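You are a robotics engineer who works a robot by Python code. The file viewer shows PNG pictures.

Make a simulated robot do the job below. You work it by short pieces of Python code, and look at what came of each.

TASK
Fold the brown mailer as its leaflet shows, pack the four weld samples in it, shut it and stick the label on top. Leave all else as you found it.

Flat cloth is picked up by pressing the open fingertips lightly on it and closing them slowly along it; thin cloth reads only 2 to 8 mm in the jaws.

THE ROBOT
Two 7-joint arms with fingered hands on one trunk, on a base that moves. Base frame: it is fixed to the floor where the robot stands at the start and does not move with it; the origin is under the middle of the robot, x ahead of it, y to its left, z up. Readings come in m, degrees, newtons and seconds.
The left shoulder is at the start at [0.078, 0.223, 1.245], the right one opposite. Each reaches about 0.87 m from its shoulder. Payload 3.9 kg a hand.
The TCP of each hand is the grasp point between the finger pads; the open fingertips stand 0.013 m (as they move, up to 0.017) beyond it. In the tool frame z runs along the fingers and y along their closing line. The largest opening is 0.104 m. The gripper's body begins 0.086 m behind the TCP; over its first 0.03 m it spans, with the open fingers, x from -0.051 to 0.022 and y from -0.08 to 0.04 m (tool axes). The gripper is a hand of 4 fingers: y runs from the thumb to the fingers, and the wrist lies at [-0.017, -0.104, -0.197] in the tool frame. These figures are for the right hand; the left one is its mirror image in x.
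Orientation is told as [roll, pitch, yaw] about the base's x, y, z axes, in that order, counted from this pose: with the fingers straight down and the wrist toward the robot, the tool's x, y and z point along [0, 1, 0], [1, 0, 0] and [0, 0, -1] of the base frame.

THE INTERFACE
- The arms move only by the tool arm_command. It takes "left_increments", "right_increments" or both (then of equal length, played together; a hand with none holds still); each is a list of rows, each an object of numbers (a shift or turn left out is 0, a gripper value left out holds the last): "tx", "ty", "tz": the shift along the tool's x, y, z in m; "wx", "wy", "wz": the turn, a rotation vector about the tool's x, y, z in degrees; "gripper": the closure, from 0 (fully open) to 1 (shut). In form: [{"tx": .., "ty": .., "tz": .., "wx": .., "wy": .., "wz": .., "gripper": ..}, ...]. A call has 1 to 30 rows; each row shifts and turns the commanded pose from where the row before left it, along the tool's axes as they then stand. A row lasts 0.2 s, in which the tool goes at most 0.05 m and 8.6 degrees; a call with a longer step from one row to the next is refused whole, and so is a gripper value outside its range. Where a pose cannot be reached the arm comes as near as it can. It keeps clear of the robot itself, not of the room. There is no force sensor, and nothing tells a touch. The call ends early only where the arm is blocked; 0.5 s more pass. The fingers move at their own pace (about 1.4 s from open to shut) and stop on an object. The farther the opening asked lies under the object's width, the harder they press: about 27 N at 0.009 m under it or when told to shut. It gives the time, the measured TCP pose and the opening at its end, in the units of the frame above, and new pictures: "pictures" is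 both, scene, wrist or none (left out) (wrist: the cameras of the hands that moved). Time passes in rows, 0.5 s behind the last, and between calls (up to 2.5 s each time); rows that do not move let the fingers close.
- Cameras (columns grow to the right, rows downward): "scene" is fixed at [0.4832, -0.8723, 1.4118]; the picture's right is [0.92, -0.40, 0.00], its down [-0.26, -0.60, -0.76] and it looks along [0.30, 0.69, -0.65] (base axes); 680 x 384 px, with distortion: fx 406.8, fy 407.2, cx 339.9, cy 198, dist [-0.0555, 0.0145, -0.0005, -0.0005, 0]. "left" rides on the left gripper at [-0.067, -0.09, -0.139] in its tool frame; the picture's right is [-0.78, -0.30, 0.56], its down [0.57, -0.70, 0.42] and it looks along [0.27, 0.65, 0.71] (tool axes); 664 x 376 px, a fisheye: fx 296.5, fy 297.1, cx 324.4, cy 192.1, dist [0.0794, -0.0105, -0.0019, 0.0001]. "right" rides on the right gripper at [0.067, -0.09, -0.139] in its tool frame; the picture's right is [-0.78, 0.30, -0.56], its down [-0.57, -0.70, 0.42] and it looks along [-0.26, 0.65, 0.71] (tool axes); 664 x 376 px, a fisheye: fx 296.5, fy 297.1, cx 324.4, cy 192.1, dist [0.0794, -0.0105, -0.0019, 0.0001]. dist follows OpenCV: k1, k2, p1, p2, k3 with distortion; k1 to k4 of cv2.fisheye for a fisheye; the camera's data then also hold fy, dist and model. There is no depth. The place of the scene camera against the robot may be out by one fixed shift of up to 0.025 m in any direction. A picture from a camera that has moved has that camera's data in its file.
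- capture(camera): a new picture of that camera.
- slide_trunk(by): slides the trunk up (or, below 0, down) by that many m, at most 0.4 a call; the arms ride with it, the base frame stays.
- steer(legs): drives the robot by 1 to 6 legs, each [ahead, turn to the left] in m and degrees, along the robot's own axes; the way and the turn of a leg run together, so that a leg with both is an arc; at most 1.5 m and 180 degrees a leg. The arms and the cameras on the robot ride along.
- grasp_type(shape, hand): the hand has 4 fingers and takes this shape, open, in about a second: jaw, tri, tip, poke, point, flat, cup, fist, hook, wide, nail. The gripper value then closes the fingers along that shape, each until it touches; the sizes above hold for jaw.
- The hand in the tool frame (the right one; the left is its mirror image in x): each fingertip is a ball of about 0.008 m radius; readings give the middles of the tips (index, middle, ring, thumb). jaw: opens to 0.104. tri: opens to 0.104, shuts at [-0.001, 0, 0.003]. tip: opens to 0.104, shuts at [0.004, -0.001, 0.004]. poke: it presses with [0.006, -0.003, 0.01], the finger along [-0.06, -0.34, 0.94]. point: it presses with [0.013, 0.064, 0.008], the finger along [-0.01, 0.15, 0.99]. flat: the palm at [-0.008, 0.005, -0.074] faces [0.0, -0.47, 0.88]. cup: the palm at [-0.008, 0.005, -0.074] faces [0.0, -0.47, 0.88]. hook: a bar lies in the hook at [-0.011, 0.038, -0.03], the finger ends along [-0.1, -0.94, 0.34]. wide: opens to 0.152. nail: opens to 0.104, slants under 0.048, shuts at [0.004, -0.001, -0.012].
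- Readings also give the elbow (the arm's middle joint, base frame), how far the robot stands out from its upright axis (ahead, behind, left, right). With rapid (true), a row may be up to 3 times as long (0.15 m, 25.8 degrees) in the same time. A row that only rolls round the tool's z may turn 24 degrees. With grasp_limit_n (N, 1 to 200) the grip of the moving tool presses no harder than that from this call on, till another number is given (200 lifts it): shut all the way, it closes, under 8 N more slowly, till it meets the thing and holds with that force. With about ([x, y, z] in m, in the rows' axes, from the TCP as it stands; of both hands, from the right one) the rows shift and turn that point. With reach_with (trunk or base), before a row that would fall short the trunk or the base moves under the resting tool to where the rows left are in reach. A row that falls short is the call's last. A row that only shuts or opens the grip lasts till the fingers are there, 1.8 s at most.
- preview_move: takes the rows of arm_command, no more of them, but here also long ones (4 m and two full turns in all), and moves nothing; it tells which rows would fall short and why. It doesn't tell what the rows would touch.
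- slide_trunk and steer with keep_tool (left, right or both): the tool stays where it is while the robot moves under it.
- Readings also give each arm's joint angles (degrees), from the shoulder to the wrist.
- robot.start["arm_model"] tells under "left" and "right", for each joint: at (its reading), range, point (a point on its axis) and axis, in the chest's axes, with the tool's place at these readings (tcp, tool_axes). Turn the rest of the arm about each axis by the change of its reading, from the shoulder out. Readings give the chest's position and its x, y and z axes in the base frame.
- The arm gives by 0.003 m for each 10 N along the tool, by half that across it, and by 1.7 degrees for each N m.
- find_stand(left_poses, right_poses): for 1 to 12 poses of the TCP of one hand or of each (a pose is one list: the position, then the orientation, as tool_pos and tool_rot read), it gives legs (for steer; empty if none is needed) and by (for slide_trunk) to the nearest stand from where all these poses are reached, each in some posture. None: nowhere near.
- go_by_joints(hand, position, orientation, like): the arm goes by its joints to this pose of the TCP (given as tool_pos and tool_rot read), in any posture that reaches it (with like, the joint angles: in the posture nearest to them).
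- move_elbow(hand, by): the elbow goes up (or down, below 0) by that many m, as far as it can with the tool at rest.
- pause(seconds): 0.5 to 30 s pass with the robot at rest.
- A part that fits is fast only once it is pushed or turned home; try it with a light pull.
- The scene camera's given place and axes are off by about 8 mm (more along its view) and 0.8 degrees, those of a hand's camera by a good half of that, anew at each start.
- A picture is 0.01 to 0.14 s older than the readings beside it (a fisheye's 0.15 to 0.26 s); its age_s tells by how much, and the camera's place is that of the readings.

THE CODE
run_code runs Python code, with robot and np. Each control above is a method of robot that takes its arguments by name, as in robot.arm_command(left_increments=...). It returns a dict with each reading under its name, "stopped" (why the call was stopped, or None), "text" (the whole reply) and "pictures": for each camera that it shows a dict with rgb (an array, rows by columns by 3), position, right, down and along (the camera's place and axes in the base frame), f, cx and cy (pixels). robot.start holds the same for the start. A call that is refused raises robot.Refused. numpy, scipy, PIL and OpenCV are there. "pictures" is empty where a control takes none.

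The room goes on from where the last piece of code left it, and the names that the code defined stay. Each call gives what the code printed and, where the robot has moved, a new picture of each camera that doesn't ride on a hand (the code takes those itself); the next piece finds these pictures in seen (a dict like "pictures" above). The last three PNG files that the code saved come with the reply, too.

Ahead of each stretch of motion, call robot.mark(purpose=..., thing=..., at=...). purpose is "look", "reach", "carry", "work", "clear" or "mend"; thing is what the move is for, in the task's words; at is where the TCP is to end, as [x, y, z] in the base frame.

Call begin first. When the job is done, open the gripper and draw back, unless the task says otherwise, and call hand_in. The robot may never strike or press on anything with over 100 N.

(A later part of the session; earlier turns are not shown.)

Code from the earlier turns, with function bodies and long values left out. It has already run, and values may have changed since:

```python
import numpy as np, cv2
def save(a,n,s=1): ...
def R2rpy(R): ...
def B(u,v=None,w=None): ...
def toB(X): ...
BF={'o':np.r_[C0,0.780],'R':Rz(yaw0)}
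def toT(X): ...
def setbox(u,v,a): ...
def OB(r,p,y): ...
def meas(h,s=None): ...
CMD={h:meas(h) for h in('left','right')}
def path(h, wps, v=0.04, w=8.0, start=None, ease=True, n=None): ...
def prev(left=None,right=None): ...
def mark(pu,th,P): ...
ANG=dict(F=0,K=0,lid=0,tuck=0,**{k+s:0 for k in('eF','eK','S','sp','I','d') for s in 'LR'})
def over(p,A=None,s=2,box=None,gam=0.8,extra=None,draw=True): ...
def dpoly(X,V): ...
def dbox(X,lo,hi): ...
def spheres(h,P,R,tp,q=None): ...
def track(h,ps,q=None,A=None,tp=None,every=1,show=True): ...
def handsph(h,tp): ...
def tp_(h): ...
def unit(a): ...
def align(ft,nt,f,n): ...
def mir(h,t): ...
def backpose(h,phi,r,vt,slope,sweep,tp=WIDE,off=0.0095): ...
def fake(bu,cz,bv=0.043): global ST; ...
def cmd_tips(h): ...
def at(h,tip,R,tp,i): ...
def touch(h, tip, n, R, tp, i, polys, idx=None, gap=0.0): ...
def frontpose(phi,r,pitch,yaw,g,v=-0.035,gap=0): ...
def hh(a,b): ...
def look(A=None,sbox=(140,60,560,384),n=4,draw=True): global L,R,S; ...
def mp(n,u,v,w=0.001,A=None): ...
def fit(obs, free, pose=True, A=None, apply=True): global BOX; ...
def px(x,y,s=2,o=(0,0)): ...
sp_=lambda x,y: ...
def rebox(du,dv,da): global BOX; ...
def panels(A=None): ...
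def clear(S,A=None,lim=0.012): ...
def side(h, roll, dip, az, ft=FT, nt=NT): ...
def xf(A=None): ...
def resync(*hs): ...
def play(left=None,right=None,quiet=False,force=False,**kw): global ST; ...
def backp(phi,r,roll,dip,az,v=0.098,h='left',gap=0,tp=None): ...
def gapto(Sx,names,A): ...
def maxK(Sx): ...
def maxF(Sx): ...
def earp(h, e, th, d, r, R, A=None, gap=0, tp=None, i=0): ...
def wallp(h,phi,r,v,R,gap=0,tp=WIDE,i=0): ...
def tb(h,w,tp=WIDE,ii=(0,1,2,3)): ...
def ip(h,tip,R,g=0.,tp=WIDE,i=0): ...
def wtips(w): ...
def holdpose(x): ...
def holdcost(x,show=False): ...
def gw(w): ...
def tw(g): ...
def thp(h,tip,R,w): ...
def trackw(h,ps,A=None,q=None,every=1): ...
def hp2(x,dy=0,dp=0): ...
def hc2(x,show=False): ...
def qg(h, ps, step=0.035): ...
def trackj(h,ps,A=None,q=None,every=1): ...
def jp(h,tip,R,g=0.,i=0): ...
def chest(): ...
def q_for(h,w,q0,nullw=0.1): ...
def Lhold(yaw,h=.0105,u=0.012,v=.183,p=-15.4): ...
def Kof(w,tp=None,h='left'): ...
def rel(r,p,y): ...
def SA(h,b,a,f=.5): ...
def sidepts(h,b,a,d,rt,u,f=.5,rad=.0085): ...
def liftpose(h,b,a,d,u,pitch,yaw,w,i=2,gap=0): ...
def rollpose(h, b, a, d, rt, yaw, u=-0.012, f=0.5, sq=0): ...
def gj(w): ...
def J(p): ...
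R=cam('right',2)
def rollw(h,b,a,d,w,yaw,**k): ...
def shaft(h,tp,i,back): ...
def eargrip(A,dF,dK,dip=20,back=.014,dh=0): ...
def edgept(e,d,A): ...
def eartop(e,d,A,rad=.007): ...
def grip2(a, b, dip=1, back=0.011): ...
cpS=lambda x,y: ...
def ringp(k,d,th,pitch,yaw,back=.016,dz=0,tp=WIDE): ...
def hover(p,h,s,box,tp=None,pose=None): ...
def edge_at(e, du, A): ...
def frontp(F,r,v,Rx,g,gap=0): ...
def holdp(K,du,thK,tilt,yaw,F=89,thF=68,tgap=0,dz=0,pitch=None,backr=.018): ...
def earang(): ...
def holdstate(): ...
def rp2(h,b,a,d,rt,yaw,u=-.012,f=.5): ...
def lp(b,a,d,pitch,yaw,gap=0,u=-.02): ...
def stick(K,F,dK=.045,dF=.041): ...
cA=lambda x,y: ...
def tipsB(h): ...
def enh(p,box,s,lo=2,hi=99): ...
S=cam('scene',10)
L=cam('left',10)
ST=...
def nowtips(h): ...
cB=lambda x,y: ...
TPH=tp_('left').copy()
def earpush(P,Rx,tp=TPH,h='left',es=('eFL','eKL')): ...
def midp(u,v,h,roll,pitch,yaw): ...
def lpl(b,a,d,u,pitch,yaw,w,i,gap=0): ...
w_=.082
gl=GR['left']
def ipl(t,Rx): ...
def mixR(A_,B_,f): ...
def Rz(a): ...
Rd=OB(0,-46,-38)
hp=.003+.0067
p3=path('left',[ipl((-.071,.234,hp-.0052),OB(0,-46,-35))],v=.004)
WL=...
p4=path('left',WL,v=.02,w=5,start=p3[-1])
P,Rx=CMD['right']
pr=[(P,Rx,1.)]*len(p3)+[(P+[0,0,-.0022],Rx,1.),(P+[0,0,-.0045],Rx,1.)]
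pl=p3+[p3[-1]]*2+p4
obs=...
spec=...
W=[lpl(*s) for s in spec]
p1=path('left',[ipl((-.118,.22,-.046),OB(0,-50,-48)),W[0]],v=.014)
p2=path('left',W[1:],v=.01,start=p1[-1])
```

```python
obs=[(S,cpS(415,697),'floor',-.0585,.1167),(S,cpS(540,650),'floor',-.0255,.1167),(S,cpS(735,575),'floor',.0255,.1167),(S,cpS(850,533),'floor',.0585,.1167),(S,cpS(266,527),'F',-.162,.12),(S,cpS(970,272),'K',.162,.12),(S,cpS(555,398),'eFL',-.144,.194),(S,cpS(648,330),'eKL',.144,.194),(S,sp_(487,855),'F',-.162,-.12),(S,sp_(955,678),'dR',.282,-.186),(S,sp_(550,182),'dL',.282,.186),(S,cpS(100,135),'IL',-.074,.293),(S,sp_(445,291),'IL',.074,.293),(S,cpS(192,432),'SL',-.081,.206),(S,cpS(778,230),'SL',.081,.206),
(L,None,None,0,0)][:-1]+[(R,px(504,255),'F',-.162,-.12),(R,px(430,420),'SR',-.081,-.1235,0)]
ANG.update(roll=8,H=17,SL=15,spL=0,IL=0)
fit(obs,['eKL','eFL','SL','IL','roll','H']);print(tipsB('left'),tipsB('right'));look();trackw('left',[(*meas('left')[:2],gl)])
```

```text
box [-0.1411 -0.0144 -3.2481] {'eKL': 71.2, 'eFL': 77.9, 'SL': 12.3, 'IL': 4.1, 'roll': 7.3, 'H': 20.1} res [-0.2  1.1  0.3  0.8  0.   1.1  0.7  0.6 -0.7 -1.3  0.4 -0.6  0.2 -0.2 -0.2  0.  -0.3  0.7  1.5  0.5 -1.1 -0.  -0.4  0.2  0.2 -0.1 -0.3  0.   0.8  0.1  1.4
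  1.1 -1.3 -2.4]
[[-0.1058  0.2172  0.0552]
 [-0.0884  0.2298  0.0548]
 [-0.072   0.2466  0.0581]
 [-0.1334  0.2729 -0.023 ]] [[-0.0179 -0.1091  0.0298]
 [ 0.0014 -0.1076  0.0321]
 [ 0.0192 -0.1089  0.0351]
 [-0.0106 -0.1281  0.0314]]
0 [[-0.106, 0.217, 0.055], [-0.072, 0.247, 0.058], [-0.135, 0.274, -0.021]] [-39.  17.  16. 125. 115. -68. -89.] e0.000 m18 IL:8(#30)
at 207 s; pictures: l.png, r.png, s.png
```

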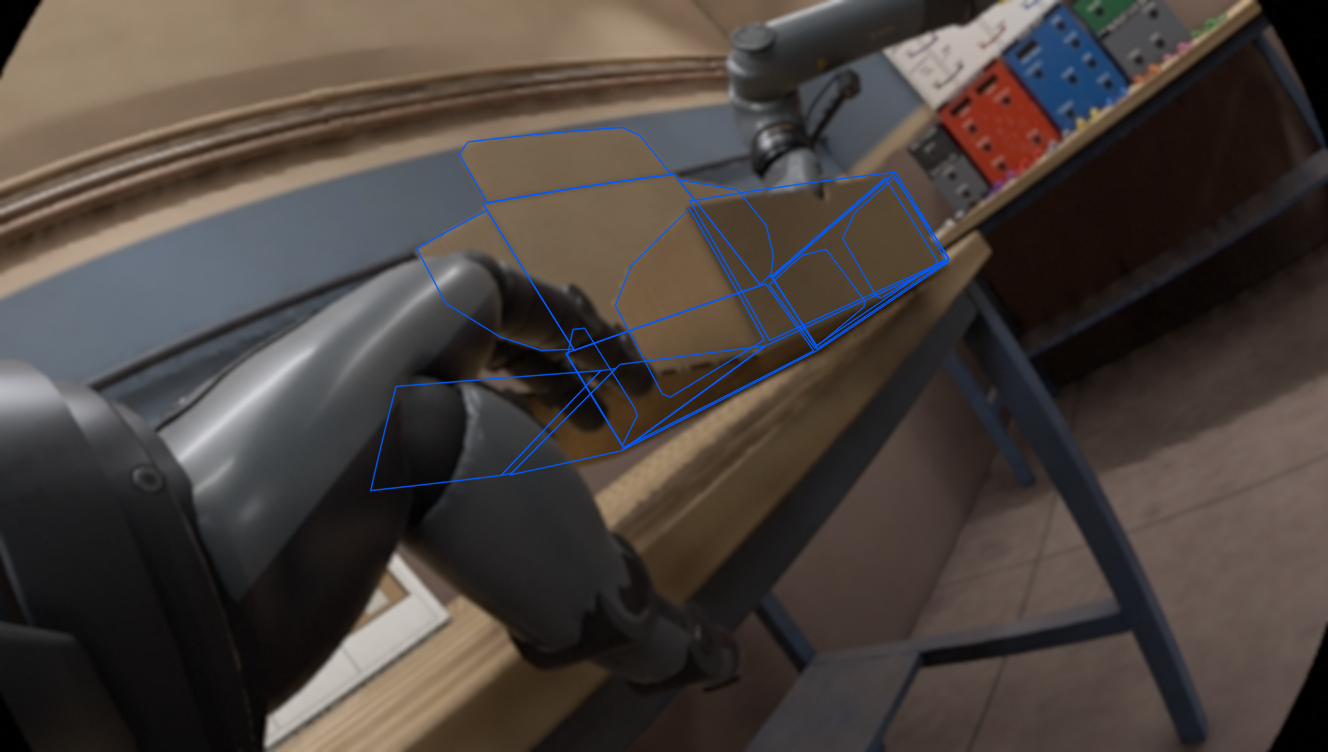

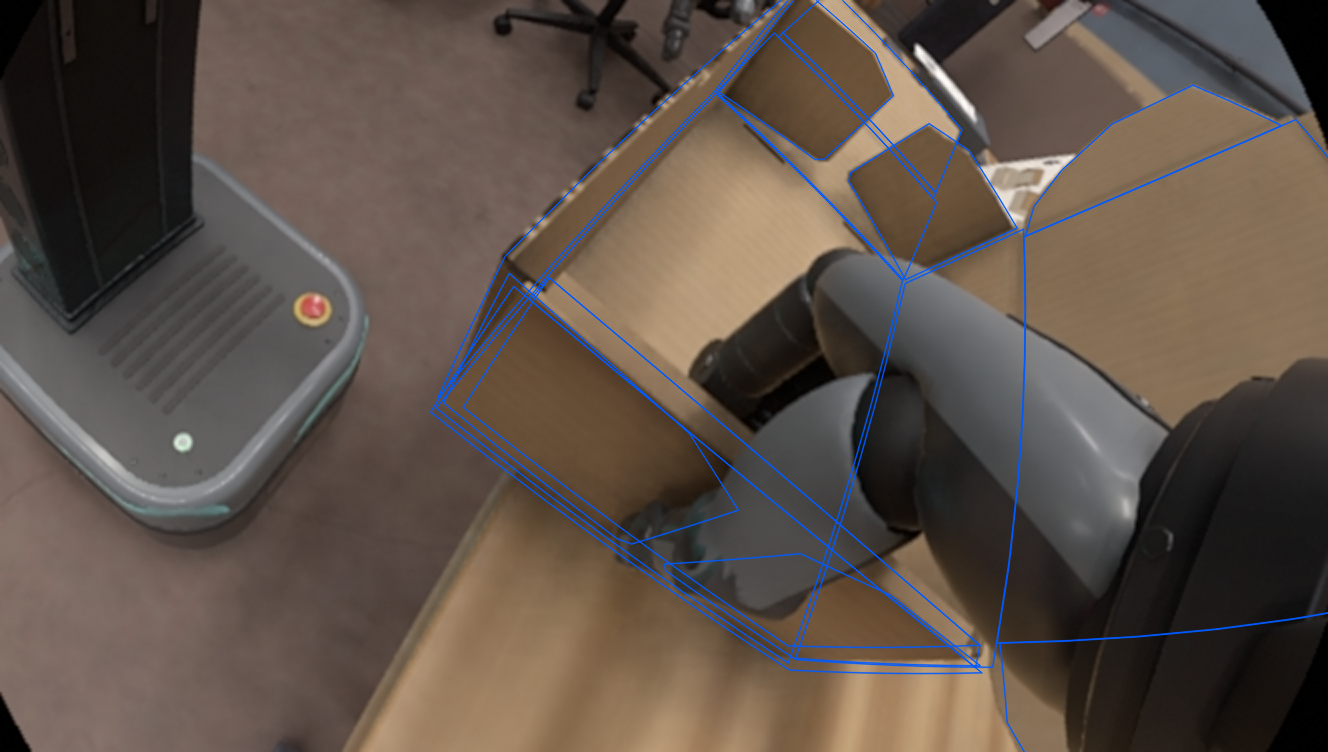

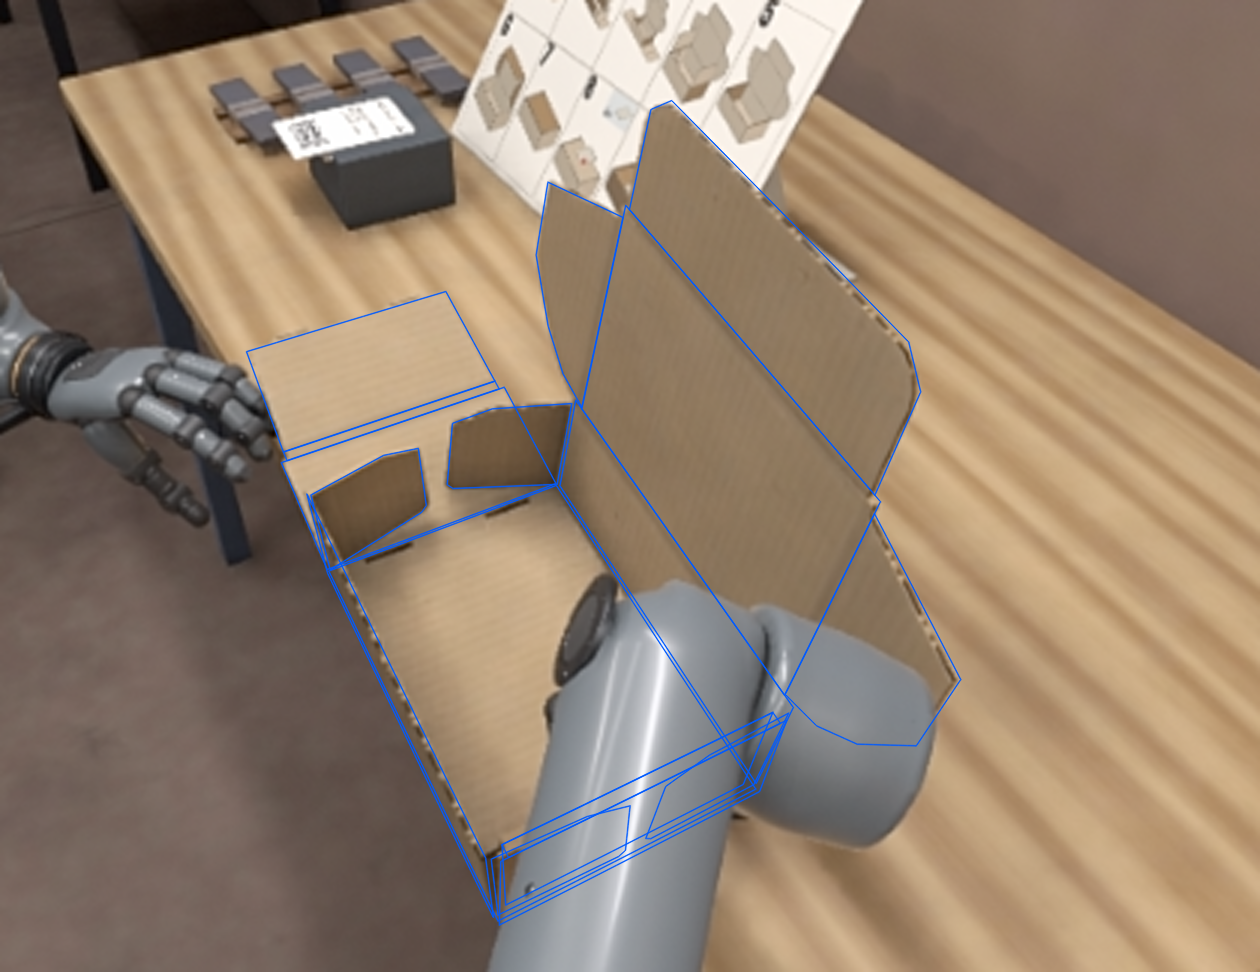

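```python
ANG.update(H=16.3);fit(obs,['eKL','eFL','SL','IL','roll']);print(tipsB('left'));trackw('left',[(*meas('left')[:2],gl)])
def under(u,v,Rx,A=None,gap=0,i=2):
    Pn=panels(A);p=touch('left',B([u,v,.10]),np.array([0,0,-1.]),Rx,TPH,i,[Pn['IL'],Pn['SL']],list(range(39)),gap) 
    # search from below
    Sx=handsph('left',TPH)[:39];X_=Sx[:,:3]@Rx.T
    for z in np.arange(-.06,.15,.0005):
        P_=B([u,v,z])-Rx@mir('left',TPH[i])
        if min((dpoly(X_+P_,V)-(Sx[:,3]-.001)-.0012).min() for V in(Pn['IL'],Pn['SL']))<=0: break
    return P_-[0,0,gap],Rx,gl
W=[under(-.06,.249,OB(0,-54,-56)),under(-.038,.251,OB(0,-56,-58))];trackw('left',W)
```

```text
box [-0.1406 -0.012  -3.4248] {'eKL': 69.9, 'eFL': 77.2, 'SL': 14.1, 'IL': 2.4, 'roll': 7.2} res [-0.2  1.4  0.3  1.2 -0.1  1.6  0.5  1.2 -0.5 -0.9  0.1  0.2 -0.1  0.1 -0.3  0.  -1.   0.4 -0.6  0.9 -1.3  1.2  0.   0.1  0.5 -0.  -0.  -0.1  1.   0.2  1.5
  2.4 -0.5 -3.3]
[[-0.1068  0.2144  0.0552]
 [-0.0894  0.2271  0.0548]
 [-0.073   0.244   0.0581]
 [-0.1346  0.2701 -0.023 ]]
0 [[-0.107, 0.214, 0.055], [-0.073, 0.244, 0.058], [-0.136, 0.271, -0.021]] [-39.  17.  16. 125. 115. -68. -89.] e0.000 m18 IL:7(#30)
0 [[-0.096, 0.222, 0.06], [-0.06, 0.25, 0.062], [-0.12, 0.278, -0.018]] [-34.  19.  17. 120. 117. -72. -88.] e0.000 m23 IL:-2(#29)
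1 [[-0.075, 0.225, 0.055], [-0.038, 0.252, 0.057], [-0.096, 0.279, -0.025]] [-27.  18.  17. 114. 117. -75. -88.] e0.000 m29 IL:-1(#16)
at 207 s; pictures: none, as the robot has not moved
```

```python
pl=path('left',[under(-.06,.249,OB(0,-54,-56),gap=.005),under(-.038,.251,OB(0,-56,-58),gap=.004)],v=.01)
gR=gj(.055);RP=OB(0,1,91);b=toB(CMD['right'][0]);print(b,R2rpy(BF['R'].T@CMD['right'][1]))
WR=[(B(b+[0,-.002,.012]),None,gR,.006),(B([b[0],-.118,.095]),RP,gR),(B([-.011,-.09,.112]),RP,gR),(B([-.01,-.06,.095]),RP,gR),(B([-.01,-.056,.035]),RP,gR),(B([-.01,-.056,.0065]),RP,gR,.006)]
pr=path('right',WR,v=.025);pr=[(a,b_,gR) for a,b_,c in pr];trackj('right',pr,every=2);prev(None,pr);
```

```text
[-0.0111 -0.1195  0.0317] [ 0.      1.     94.1384]
0 [[-0.023, -0.086, 0.028], [0.019, -0.083, 0.032], [-0.009, -0.156, 0.031]] [ 15.  59. -26. 123.  86. -74. -48.] e0.000 m21 floor:12(#20) SR:4(#41) spR:4(#41) IR:11(#41)
2 [[-0.023, -0.087, 0.037], [0.019, -0.084, 0.041], [-0.009, -0.157, 0.041]] [ 17.  62. -27. 124.  89. -72. -47.] e0.000 m20 SR:9(#41) spR:9(#41)
4 [[-0.022, -0.084, 0.083], [0.021, -0.083, 0.087], [-0.01, -0.155, 0.086]] [ 20.  66. -24. 128.  94. -72. -41.] e0.000 m16 
6 [[-0.021, -0.048, 0.106], [0.021, -0.047, 0.11], [-0.01, -0.119, 0.109]] [ 27.  65. -29. 130.  92. -72. -33.] e0.000 m14 
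8 [[-0.02, -0.022, 0.069], [0.022, -0.022, 0.073], [-0.009, -0.094, 0.073]] [ 29.  61. -37. 128.  86. -68. -32.] e0.000 m16 
10 [[-0.02, -0.021, 0.026], [0.022, -0.02, 0.03], [-0.009, -0.092, 0.03]] [ 27.  59. -42. 124.  82. -64. -35.] e0.000 m19 floor:3(#20)
12 [[-0.02, -0.021, 0.01], [0.022, -0.02, 0.014], [-0.009, -0.092, 0.014]] [ 27.  59. -44. 123.  80. -62. -36.] e0.000 m21 floor:-8(#33) table:2(#7)
14 [[-0.02, -0.021, 0.002], [0.022, -0.02, 0.006], [-0.009, -0.092, 0.006]] [ 27.  59. -45. 122.  80. -61. -36.] e0.000 m21 floor:-8(#32) table:-6(#7)
15 [[-0.02, -0.021, 0.002], [0.022, -0.02, 0.006], [-0.009, -0.092, 0.005]] [ 27.  59. -45. 122.  80. -61. -36.] e0.000 m21 floor:-9(#32) table:-6(#7)
16 rows: every row is in reach
right fingertips at the last pose, as now bent (base frame): [[0.618, -0.501, 0.782], [0.636, -0.499, 0.784], [0.655, -0.498, 0.787], [0.627, -0.52, 0.783]]
at 207 s; pictures: scene
```

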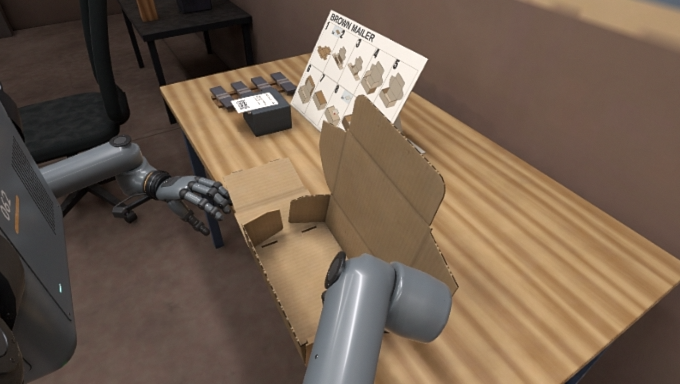

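```python
mark('mend','brown mailer: press the tipped box flat',pr[-1][0])
P,Rx=CMD['right'];pr1=[(P,Rx,1.)]*len(pl)+pr[:8];play(pl,pr1);look();save(over(S,None,8,(210,160,360,270)),'c.png')
```

```text
left B [-0.0815  0.2564  0.0142] err mm [ 0.2 -0.5  1.7] deg 0.2 w 0.082 q [-28.2, 21.7, 15.0, 113.7, 120.4, -72.0, -90.1]
right B [-0.0091 -0.0609  0.0978] err mm [ 0.9 -0.2  0.9] deg 0.2 w 0.0534 q [24.5, 54.0, -27.5, 128.2, 83.4, -78.0, -31.4]
at 210 s; pictures: scene, r.png, s.png, c.png
```

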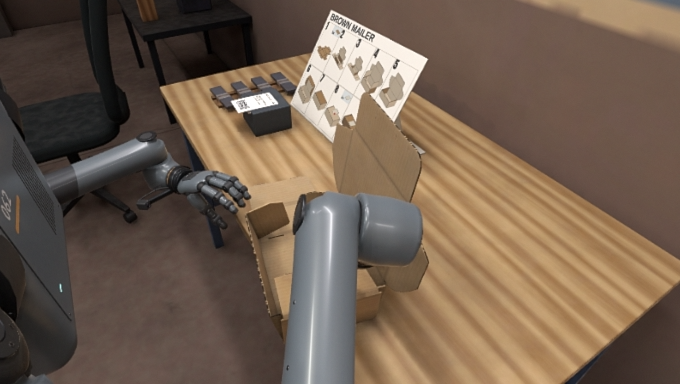

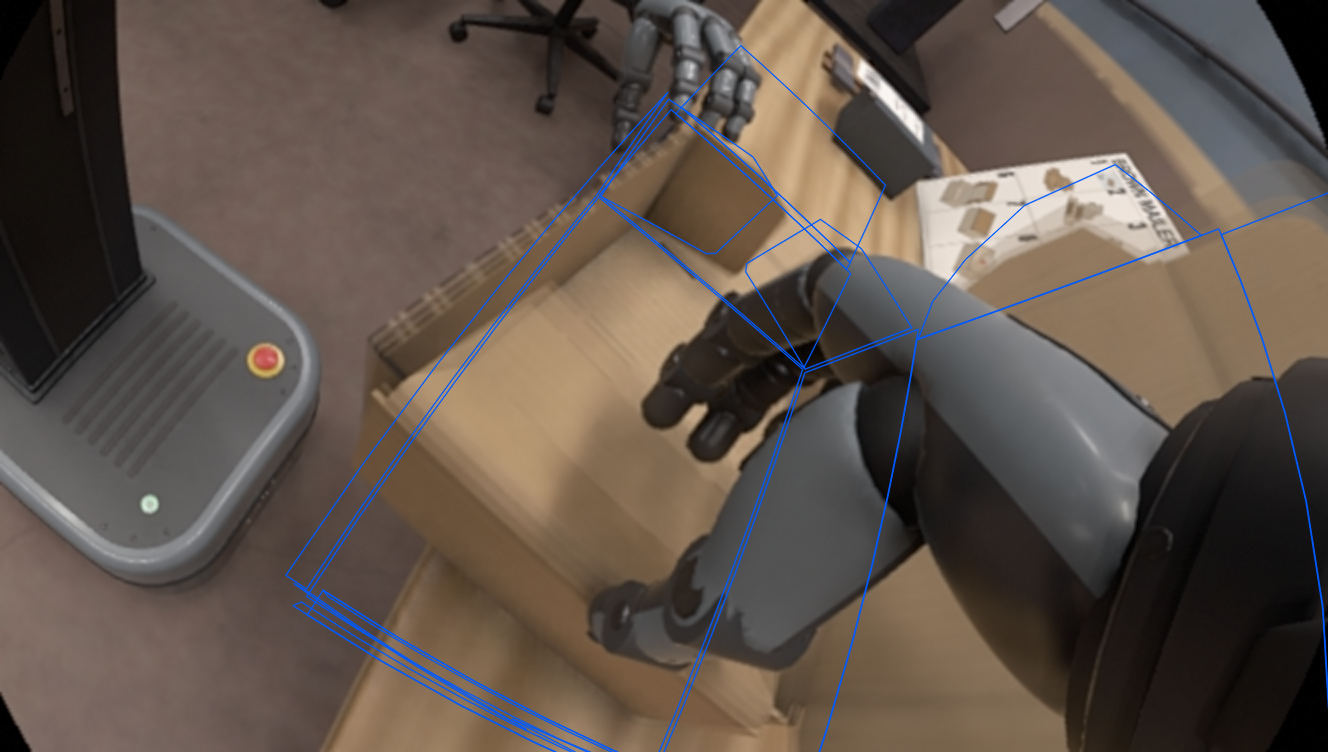

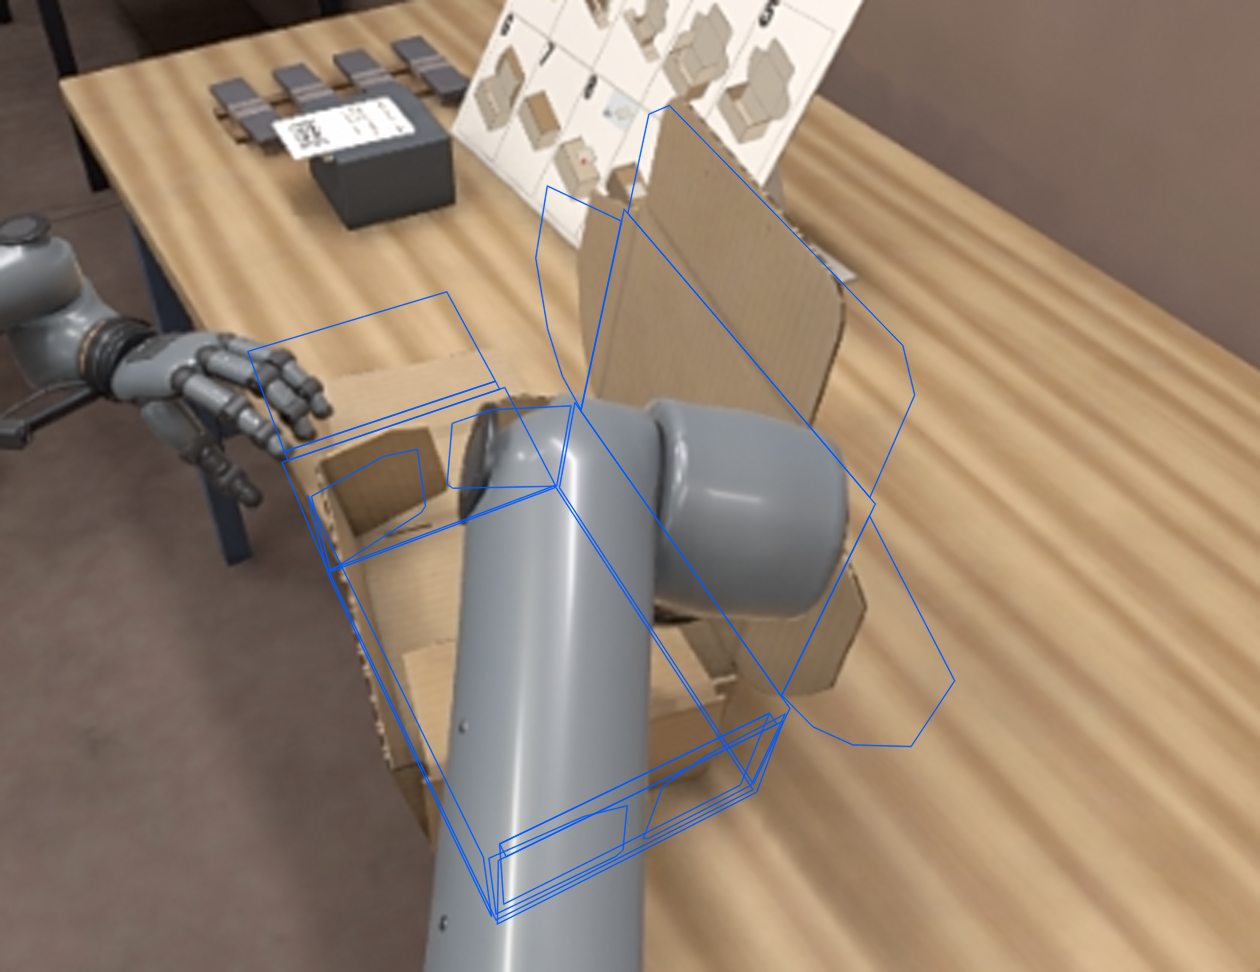

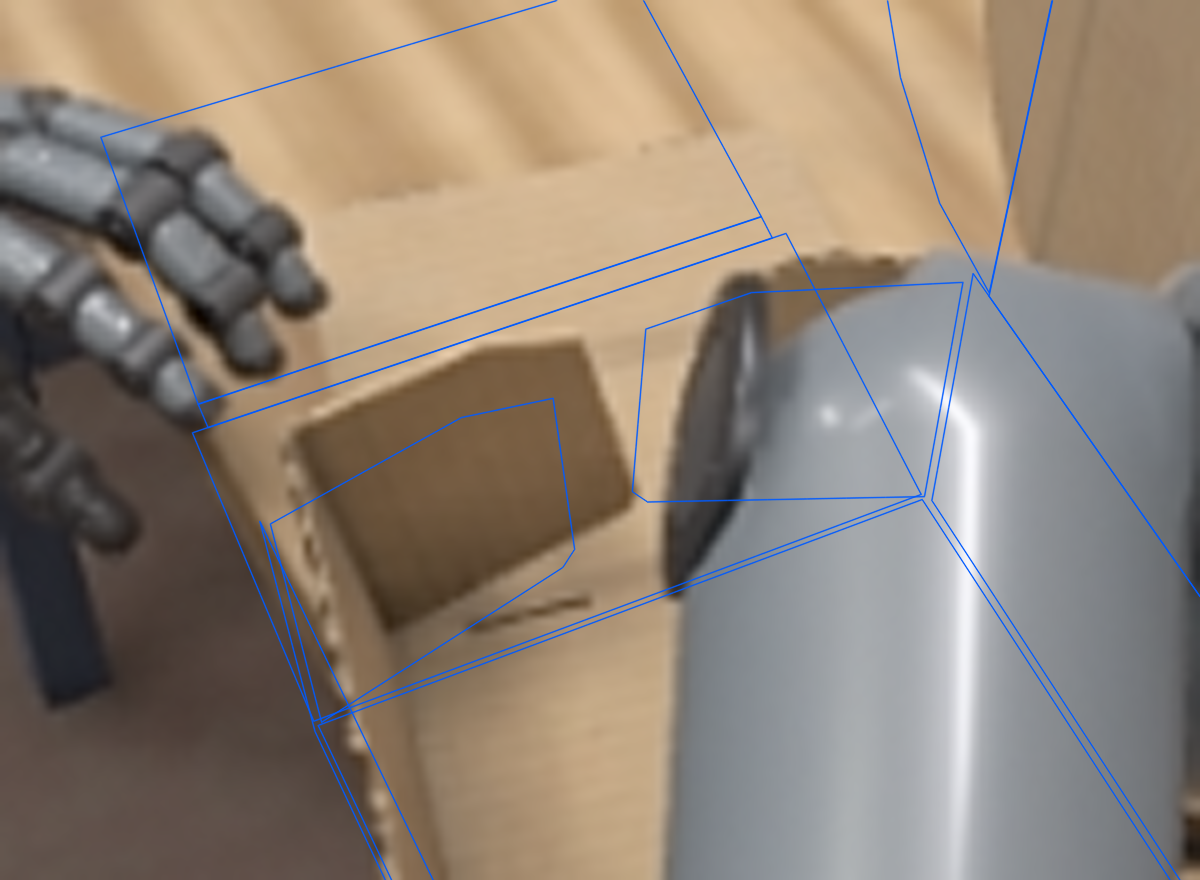

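```python
look(draw=False,sbox=(180,70,480,370));print(nowtips('right'))
```

```text
[[-0.0212 -0.0256  0.092 ]
 [-0.0001 -0.0258  0.092 ]
 [ 0.0221 -0.0251  0.095 ]
 [-0.0087 -0.0983  0.094 ]]
at 210 s; pictures: scene, l.png, r.png, s.png
```

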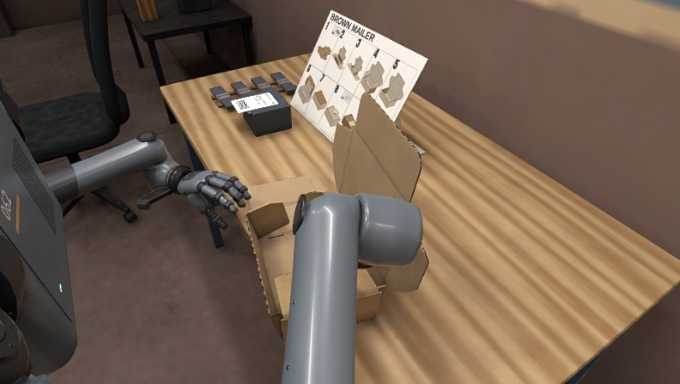

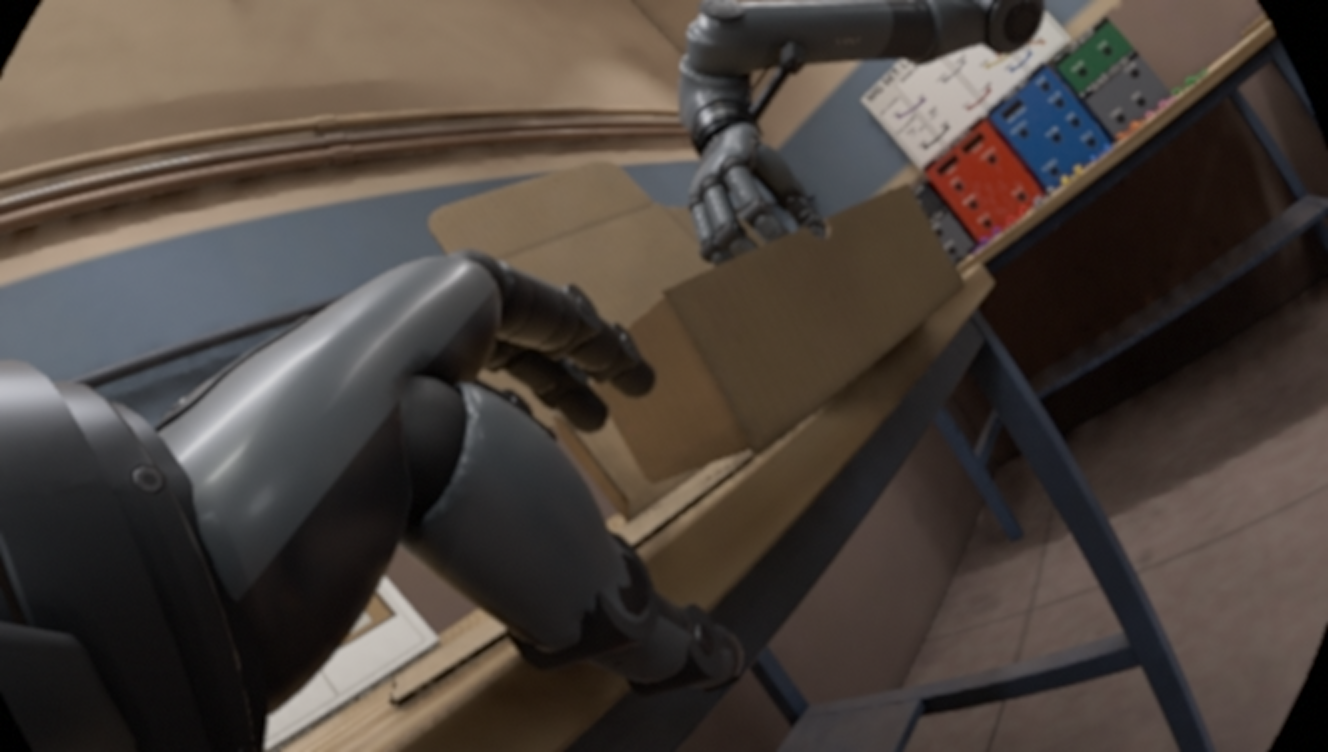

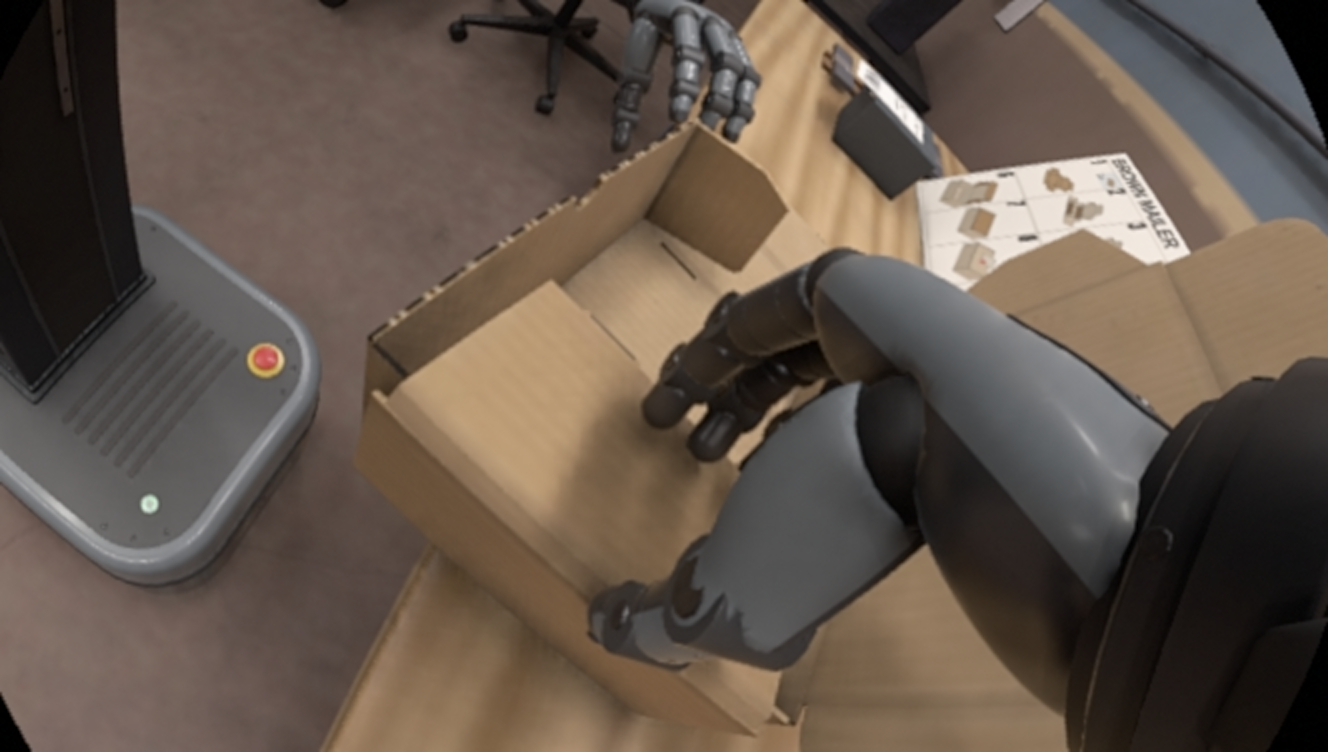

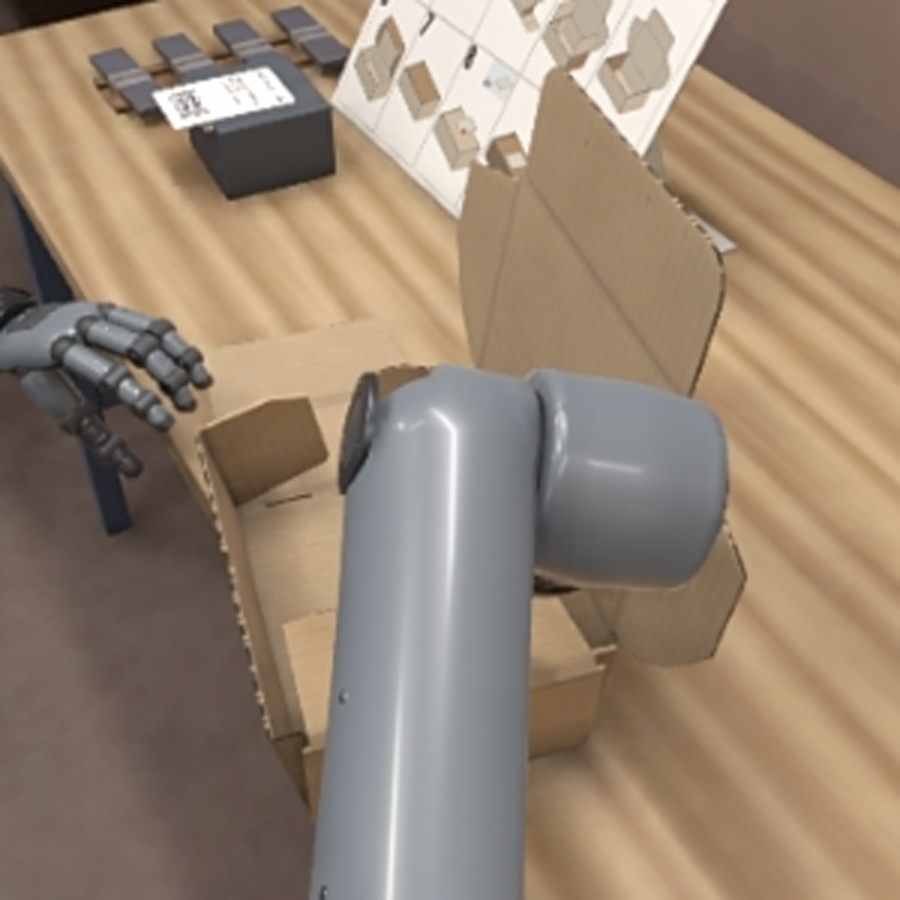

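```python
s3=lambda x,y:px(x,y,3,(180,70))
ANG.update(roll=0,H=0,SL=5,spL=0,IL=0,K=80,F=78,**SA('right',85,105));BOX=[-.13,.03,-14];setbox(*BOX)
obs=[(R,px(372,340),'F',-.162,-.12),(R,px(697,122),'F',-.162,.12),(R,px(372,392),'SR',-.081,-.206,0),(R,px(357,466),'SR',-.081,-.1235,0),(R,px(552,280),'IR',-.074,-.293,0),(R,px(662,243),'floor',-.0585,.1167),(R,px(696,279),'floor',-.0255,.1167),(R,px(788,208),'eFL',-.144,.194),(R,px(757,733),'SR',.081,-.206,0),(R,px(803,708),'K',.162,-.12),
(S,s3(200,435),'F',-.162,.12),(S,s3(265,506),'floor',-.0585,.1167),(S,s3(312,495),'floor',-.0255,.1167),(S,s3(308,397),'eFL',-.144,.194),(S,s3(272,738),'F',-.162,-.12),(S,s3(283,624),'IR',-.074,-.293,0),(S,s3(305,750),'SR',-.081,-.206,0),(S,s3(605,665),'SR',.081,-.206,0),(S,s3(583,745),'SR',.081,-.1235,0),(S,s3(615,647),'K',.162,-.12),(S,s3(745,578),'dR',.282,-.186),(S,s3(712,657),'dR',.228,-.186),(S,s3(470,162),'dL',.282,.186),(S,s3(205,348),'IL',-.074,.293),(S,s3(385,318),'IL',.074,.293),
(L,px(665,292),'F',-.162,.12),(L,px(752,452),'F',-.0805,.12,0),(L,px(912,187),'F',-.162,-.12),(L,px(962,283),'F',-.0805,-.12,0),(L,px(392,690),'IL',-.074,.293)]
fit(obs,['K','F','SR','spR','IR','eFL','SL']);print(nowtips('right'),nowtips('left'));look(sbox=(180,70,480,370))
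```

```text
box [ -0.131    0.0272 -13.4084] {'K': 81.2, 'F': 80.9, 'SR': 86.0, 'spR': 32.0, 'IR': 72.1, 'eFL': 78.3, 'SL': 1.6} res [-0.3 -0.4  0.7 -1.5  0.9  1.2 -3.9  1.3 -0.4 -0.1 -1.1  0.6 -0.7  0.6  0.4  1.5  3.2  2.4 -3.7  8.1 -2.2 -3.2 -0.4 -0.6 -0.4 -0.6 -0.7 -1.5 -0.8 -0.4 -0.8
 -0.3 -1.3 -0.7 -0.5 -1.   1.9 -1.6  0.5 -2.4 -0.5 -0.3 -1.4 -0.2 -1.  -1.  -1.9  0.2 -1.2 -1.9 -2.7 -2.6  1.8 -0.5 -3.3 -2.5  1.2 -0.3 -6.1  4.4]
[[-0.0167 -0.0693  0.092 ]
 [ 0.0041 -0.0658  0.092 ]
 [ 0.0259 -0.0613  0.095 ]
 [ 0.0082 -0.1387  0.094 ]] [[-0.1133  0.1676  0.052 ]
 [-0.0963  0.1828  0.052 ]
 [-0.0814  0.1999  0.054 ]
 [-0.1427  0.2167 -0.029 ]]
at 210 s; pictures: scene, l.png, r.png, s.png
```

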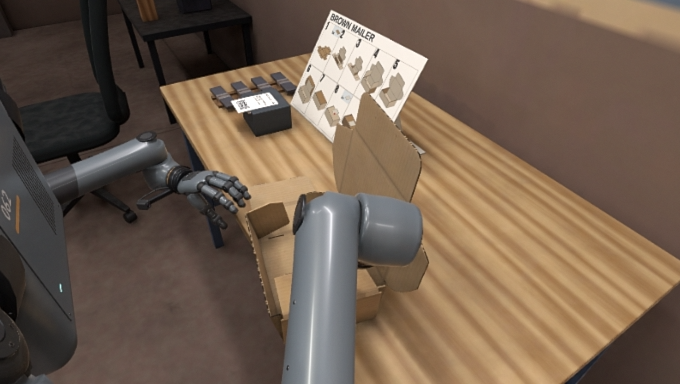

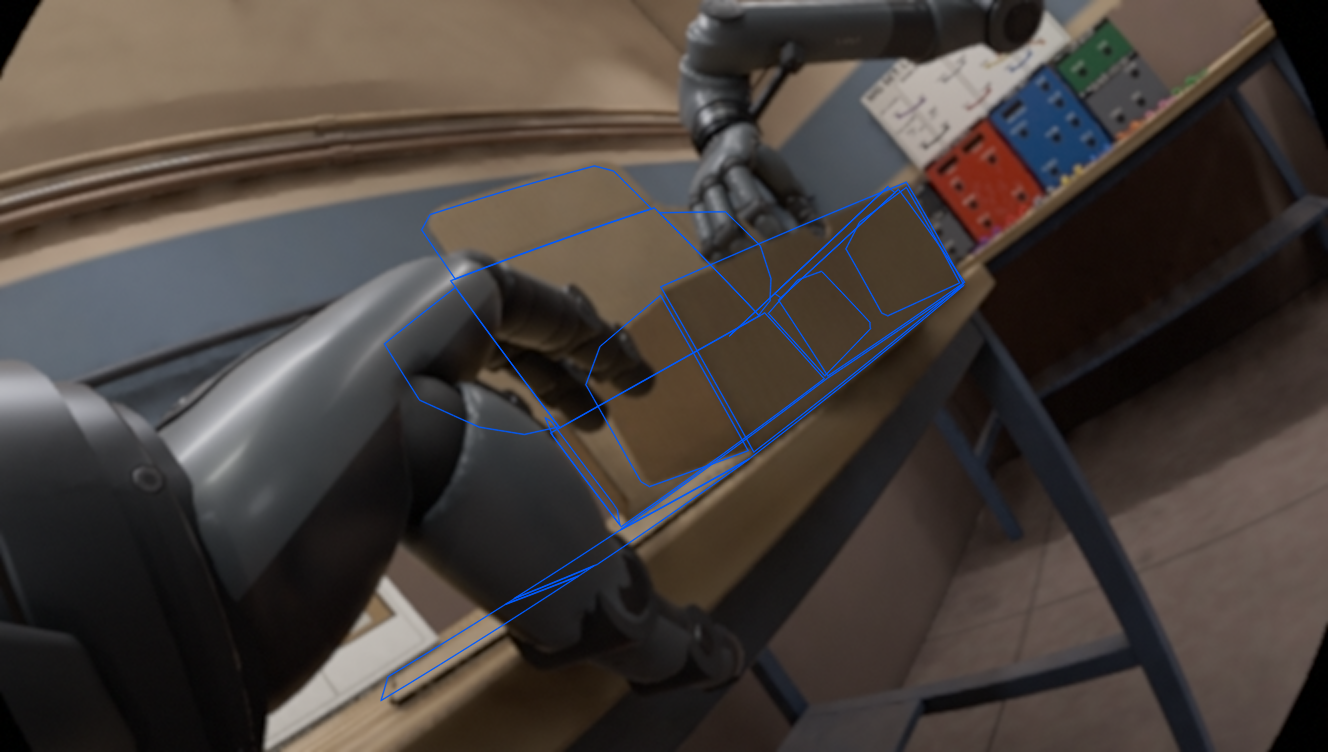

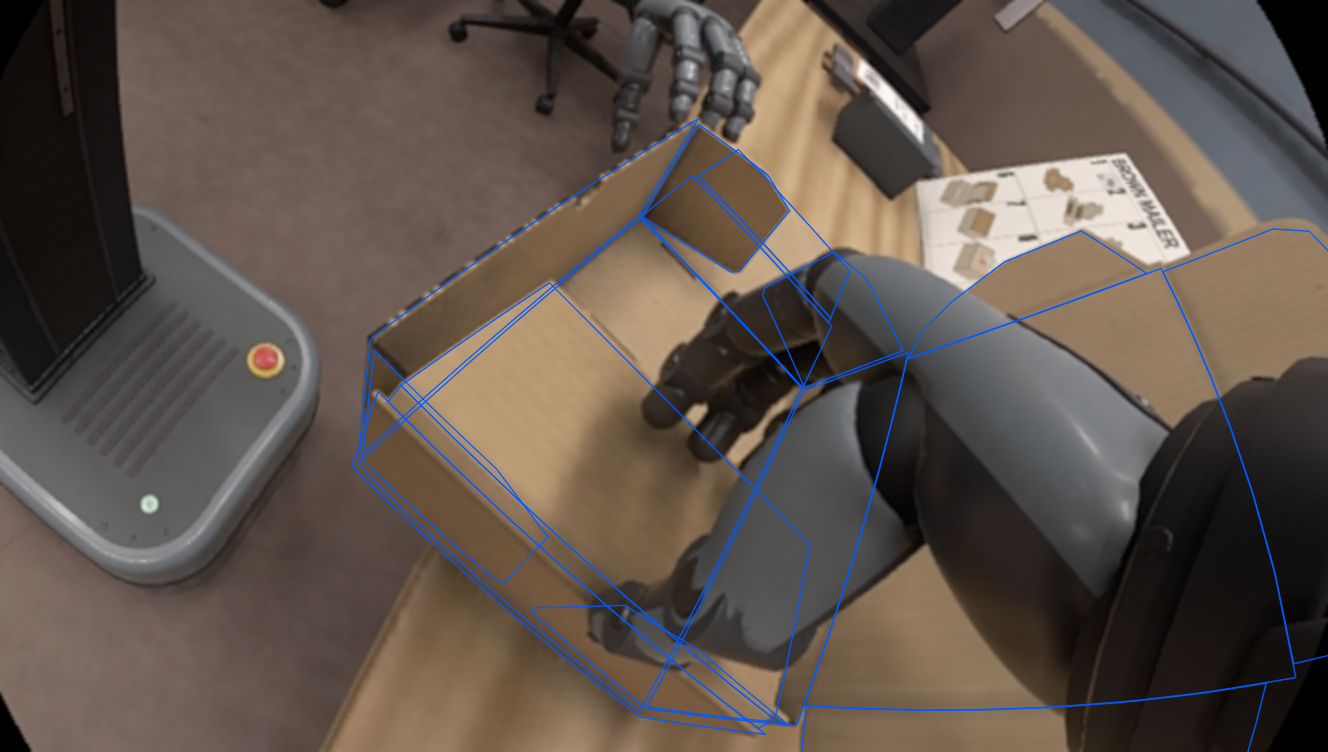

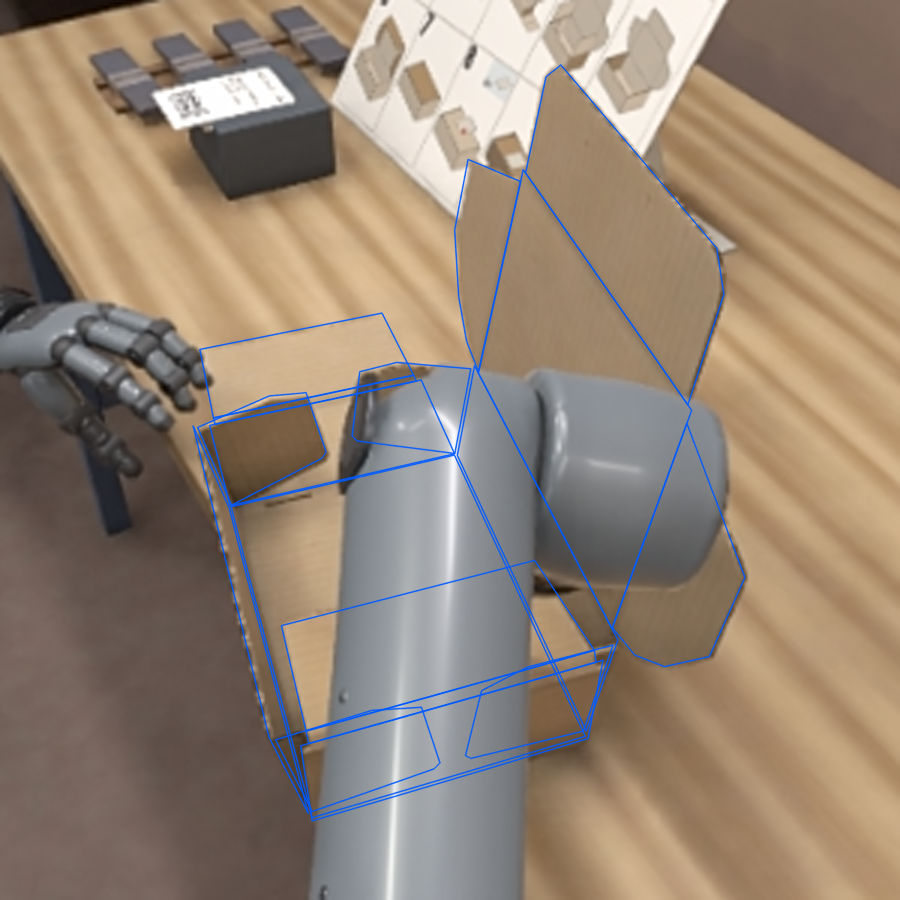

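```python
ST_=ST
print(R2rpy(BF['R'].T@CMD['left'][1]),toB(CMD['left'][0]),R2rpy(BF['R'].T@CMD['right'][1]),toB(CMD['right'][0]))
ANG.update(eKL=70,eKR=88,eFR=88)
RL=OB(0,-1.5,-60)
WL=[(B([-.135,.205,.075]),OB(0,-47,-50),gl),(B([-.095,.17,.135]),OB(0,-25,-54),gl),(B([-.03,.085,.13]),OB(0,-7,-59),gl),(B([0,.057,.09]),RL,gl),(B([0,.055,.025]),RL,gl),(B([0,.055,.0065]),RL,gl,.006)]
pl=path('left',WL,v=.03,w=7);trackw('left',pl);prev(pl);
```

```text
[  0.     -56.     -48.0164] [-0.1252  0.1984  0.0125] [  0.       1.     100.9836] [ 0.0004 -0.1019  0.0969]
0 [[-0.117, 0.171, 0.065], [-0.085, 0.203, 0.068], [-0.148, 0.223, -0.013]] [-29.  21.  17. 117. 118. -73. -86.] e0.000 m26 
1 [[-0.12, 0.171, 0.092], [-0.088, 0.203, 0.094], [-0.154, 0.228, 0.018]] [-30.  22.  19. 124. 115. -73. -78.] e0.000 m19 
2 [[-0.119, 0.169, 0.113], [-0.087, 0.2, 0.116], [-0.156, 0.231, 0.045]] [-30.  25.  21. 130. 111. -72. -71.] e0.000 m13 
3 [[-0.11, 0.16, 0.132], [-0.076, 0.19, 0.135], [-0.15, 0.228, 0.073]] [-28.  30.  20. 136. 106. -70. -61.] e0.000 m7 
4 [[-0.095, 0.145, 0.148], [-0.06, 0.174, 0.151], [-0.137, 0.219, 0.097]] [-24.  37.  18. 140.  99. -68. -50.] e0.000 m3 
5 [[-0.079, 0.128, 0.153], [-0.043, 0.156, 0.156], [-0.123, 0.207, 0.112]] [-18.  44.  13. 142.  93. -66. -40.] e0.000 m2 
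6 [[-0.064, 0.109, 0.148], [-0.028, 0.136, 0.152], [-0.108, 0.191, 0.116]] [-11.  49.   5. 142.  87. -65. -32.] e0.000 m2 
7 [[-0.046, 0.083, 0.144], [-0.01, 0.109, 0.148], [-0.09, 0.168, 0.119]] [ -2.  53.  -5. 141.  81. -64. -24.] e0.000 m3 
8 [[-0.029, 0.057, 0.138], [0.009, 0.081, 0.142], [-0.071, 0.145, 0.121]] [  9.  55. -15. 139.  76. -66. -16.] e0.000 m5 
9 [[-0.013, 0.036, 0.131], [0.026, 0.059, 0.135], [-0.054, 0.125, 0.122]] [ 20.  54. -25. 135.  72. -69. -11.] e0.000 m8 
10 [[0.006, 0.018, 0.113], [0.044, 0.041, 0.117], [-0.035, 0.108, 0.109]] [ 26.  51. -32. 131.  69. -69.  -9.] e0.000 m13 
11 [[0.015, 0.009, 0.086], [0.054, 0.031, 0.09], [-0.025, 0.099, 0.086]] [ 29.  49. -38. 127.  66. -68.  -9.] e0.000 m17 
12 [[0.015, 0.008, 0.054], [0.054, 0.03, 0.058], [-0.024, 0.098, 0.054]] [ 28.  49. -41. 124.  63. -65. -11.] e0.000 m19 
13 [[0.015, 0.007, 0.026], [0.054, 0.03, 0.03], [-0.025, 0.098, 0.026]] [ 26.  48. -44. 122.  61. -61. -12.] e0.000 m22 
14 [[0.015, 0.007, 0.015], [0.054, 0.03, 0.019], [-0.025, 0.098, 0.015]] [ 26.  48. -45. 121.  60. -60. -13.] e0.000 m22 floor:5(#7) table:7(#7)
15 [[0.015, 0.007, 0.008], [0.054, 0.03, 0.012], [-0.025, 0.098, 0.008]] [ 26.  48. -46. 120.  60. -59. -13.] e0.000 m23 floor:-2(#7) table:0(#7)
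16 [[0.015, 0.007, 0.004], [0.054, 0.03, 0.008], [-0.025, 0.098, 0.004]] [ 26.  48. -47. 120.  60. -58. -13.] e0.000 m24 floor:-6(#7) table:-4(#7)
17 [[0.015, 0.007, 0.004], [0.054, 0.03, 0.008], [-0.025, 0.098, 0.004]] [ 26.  48. -47. 120.  60. -58. -13.] e0.000 m24 floor:-6(#7) table:-4(#7)
18 rows: every row is in reach
left fingertips at the last pose, as now bent (base frame): [[0.649, -0.406, 0.784], [0.669, -0.396, 0.784], [0.689, -0.386, 0.787], [0.615, -0.312, 0.783]]
at 210 s; pictures: scene
```

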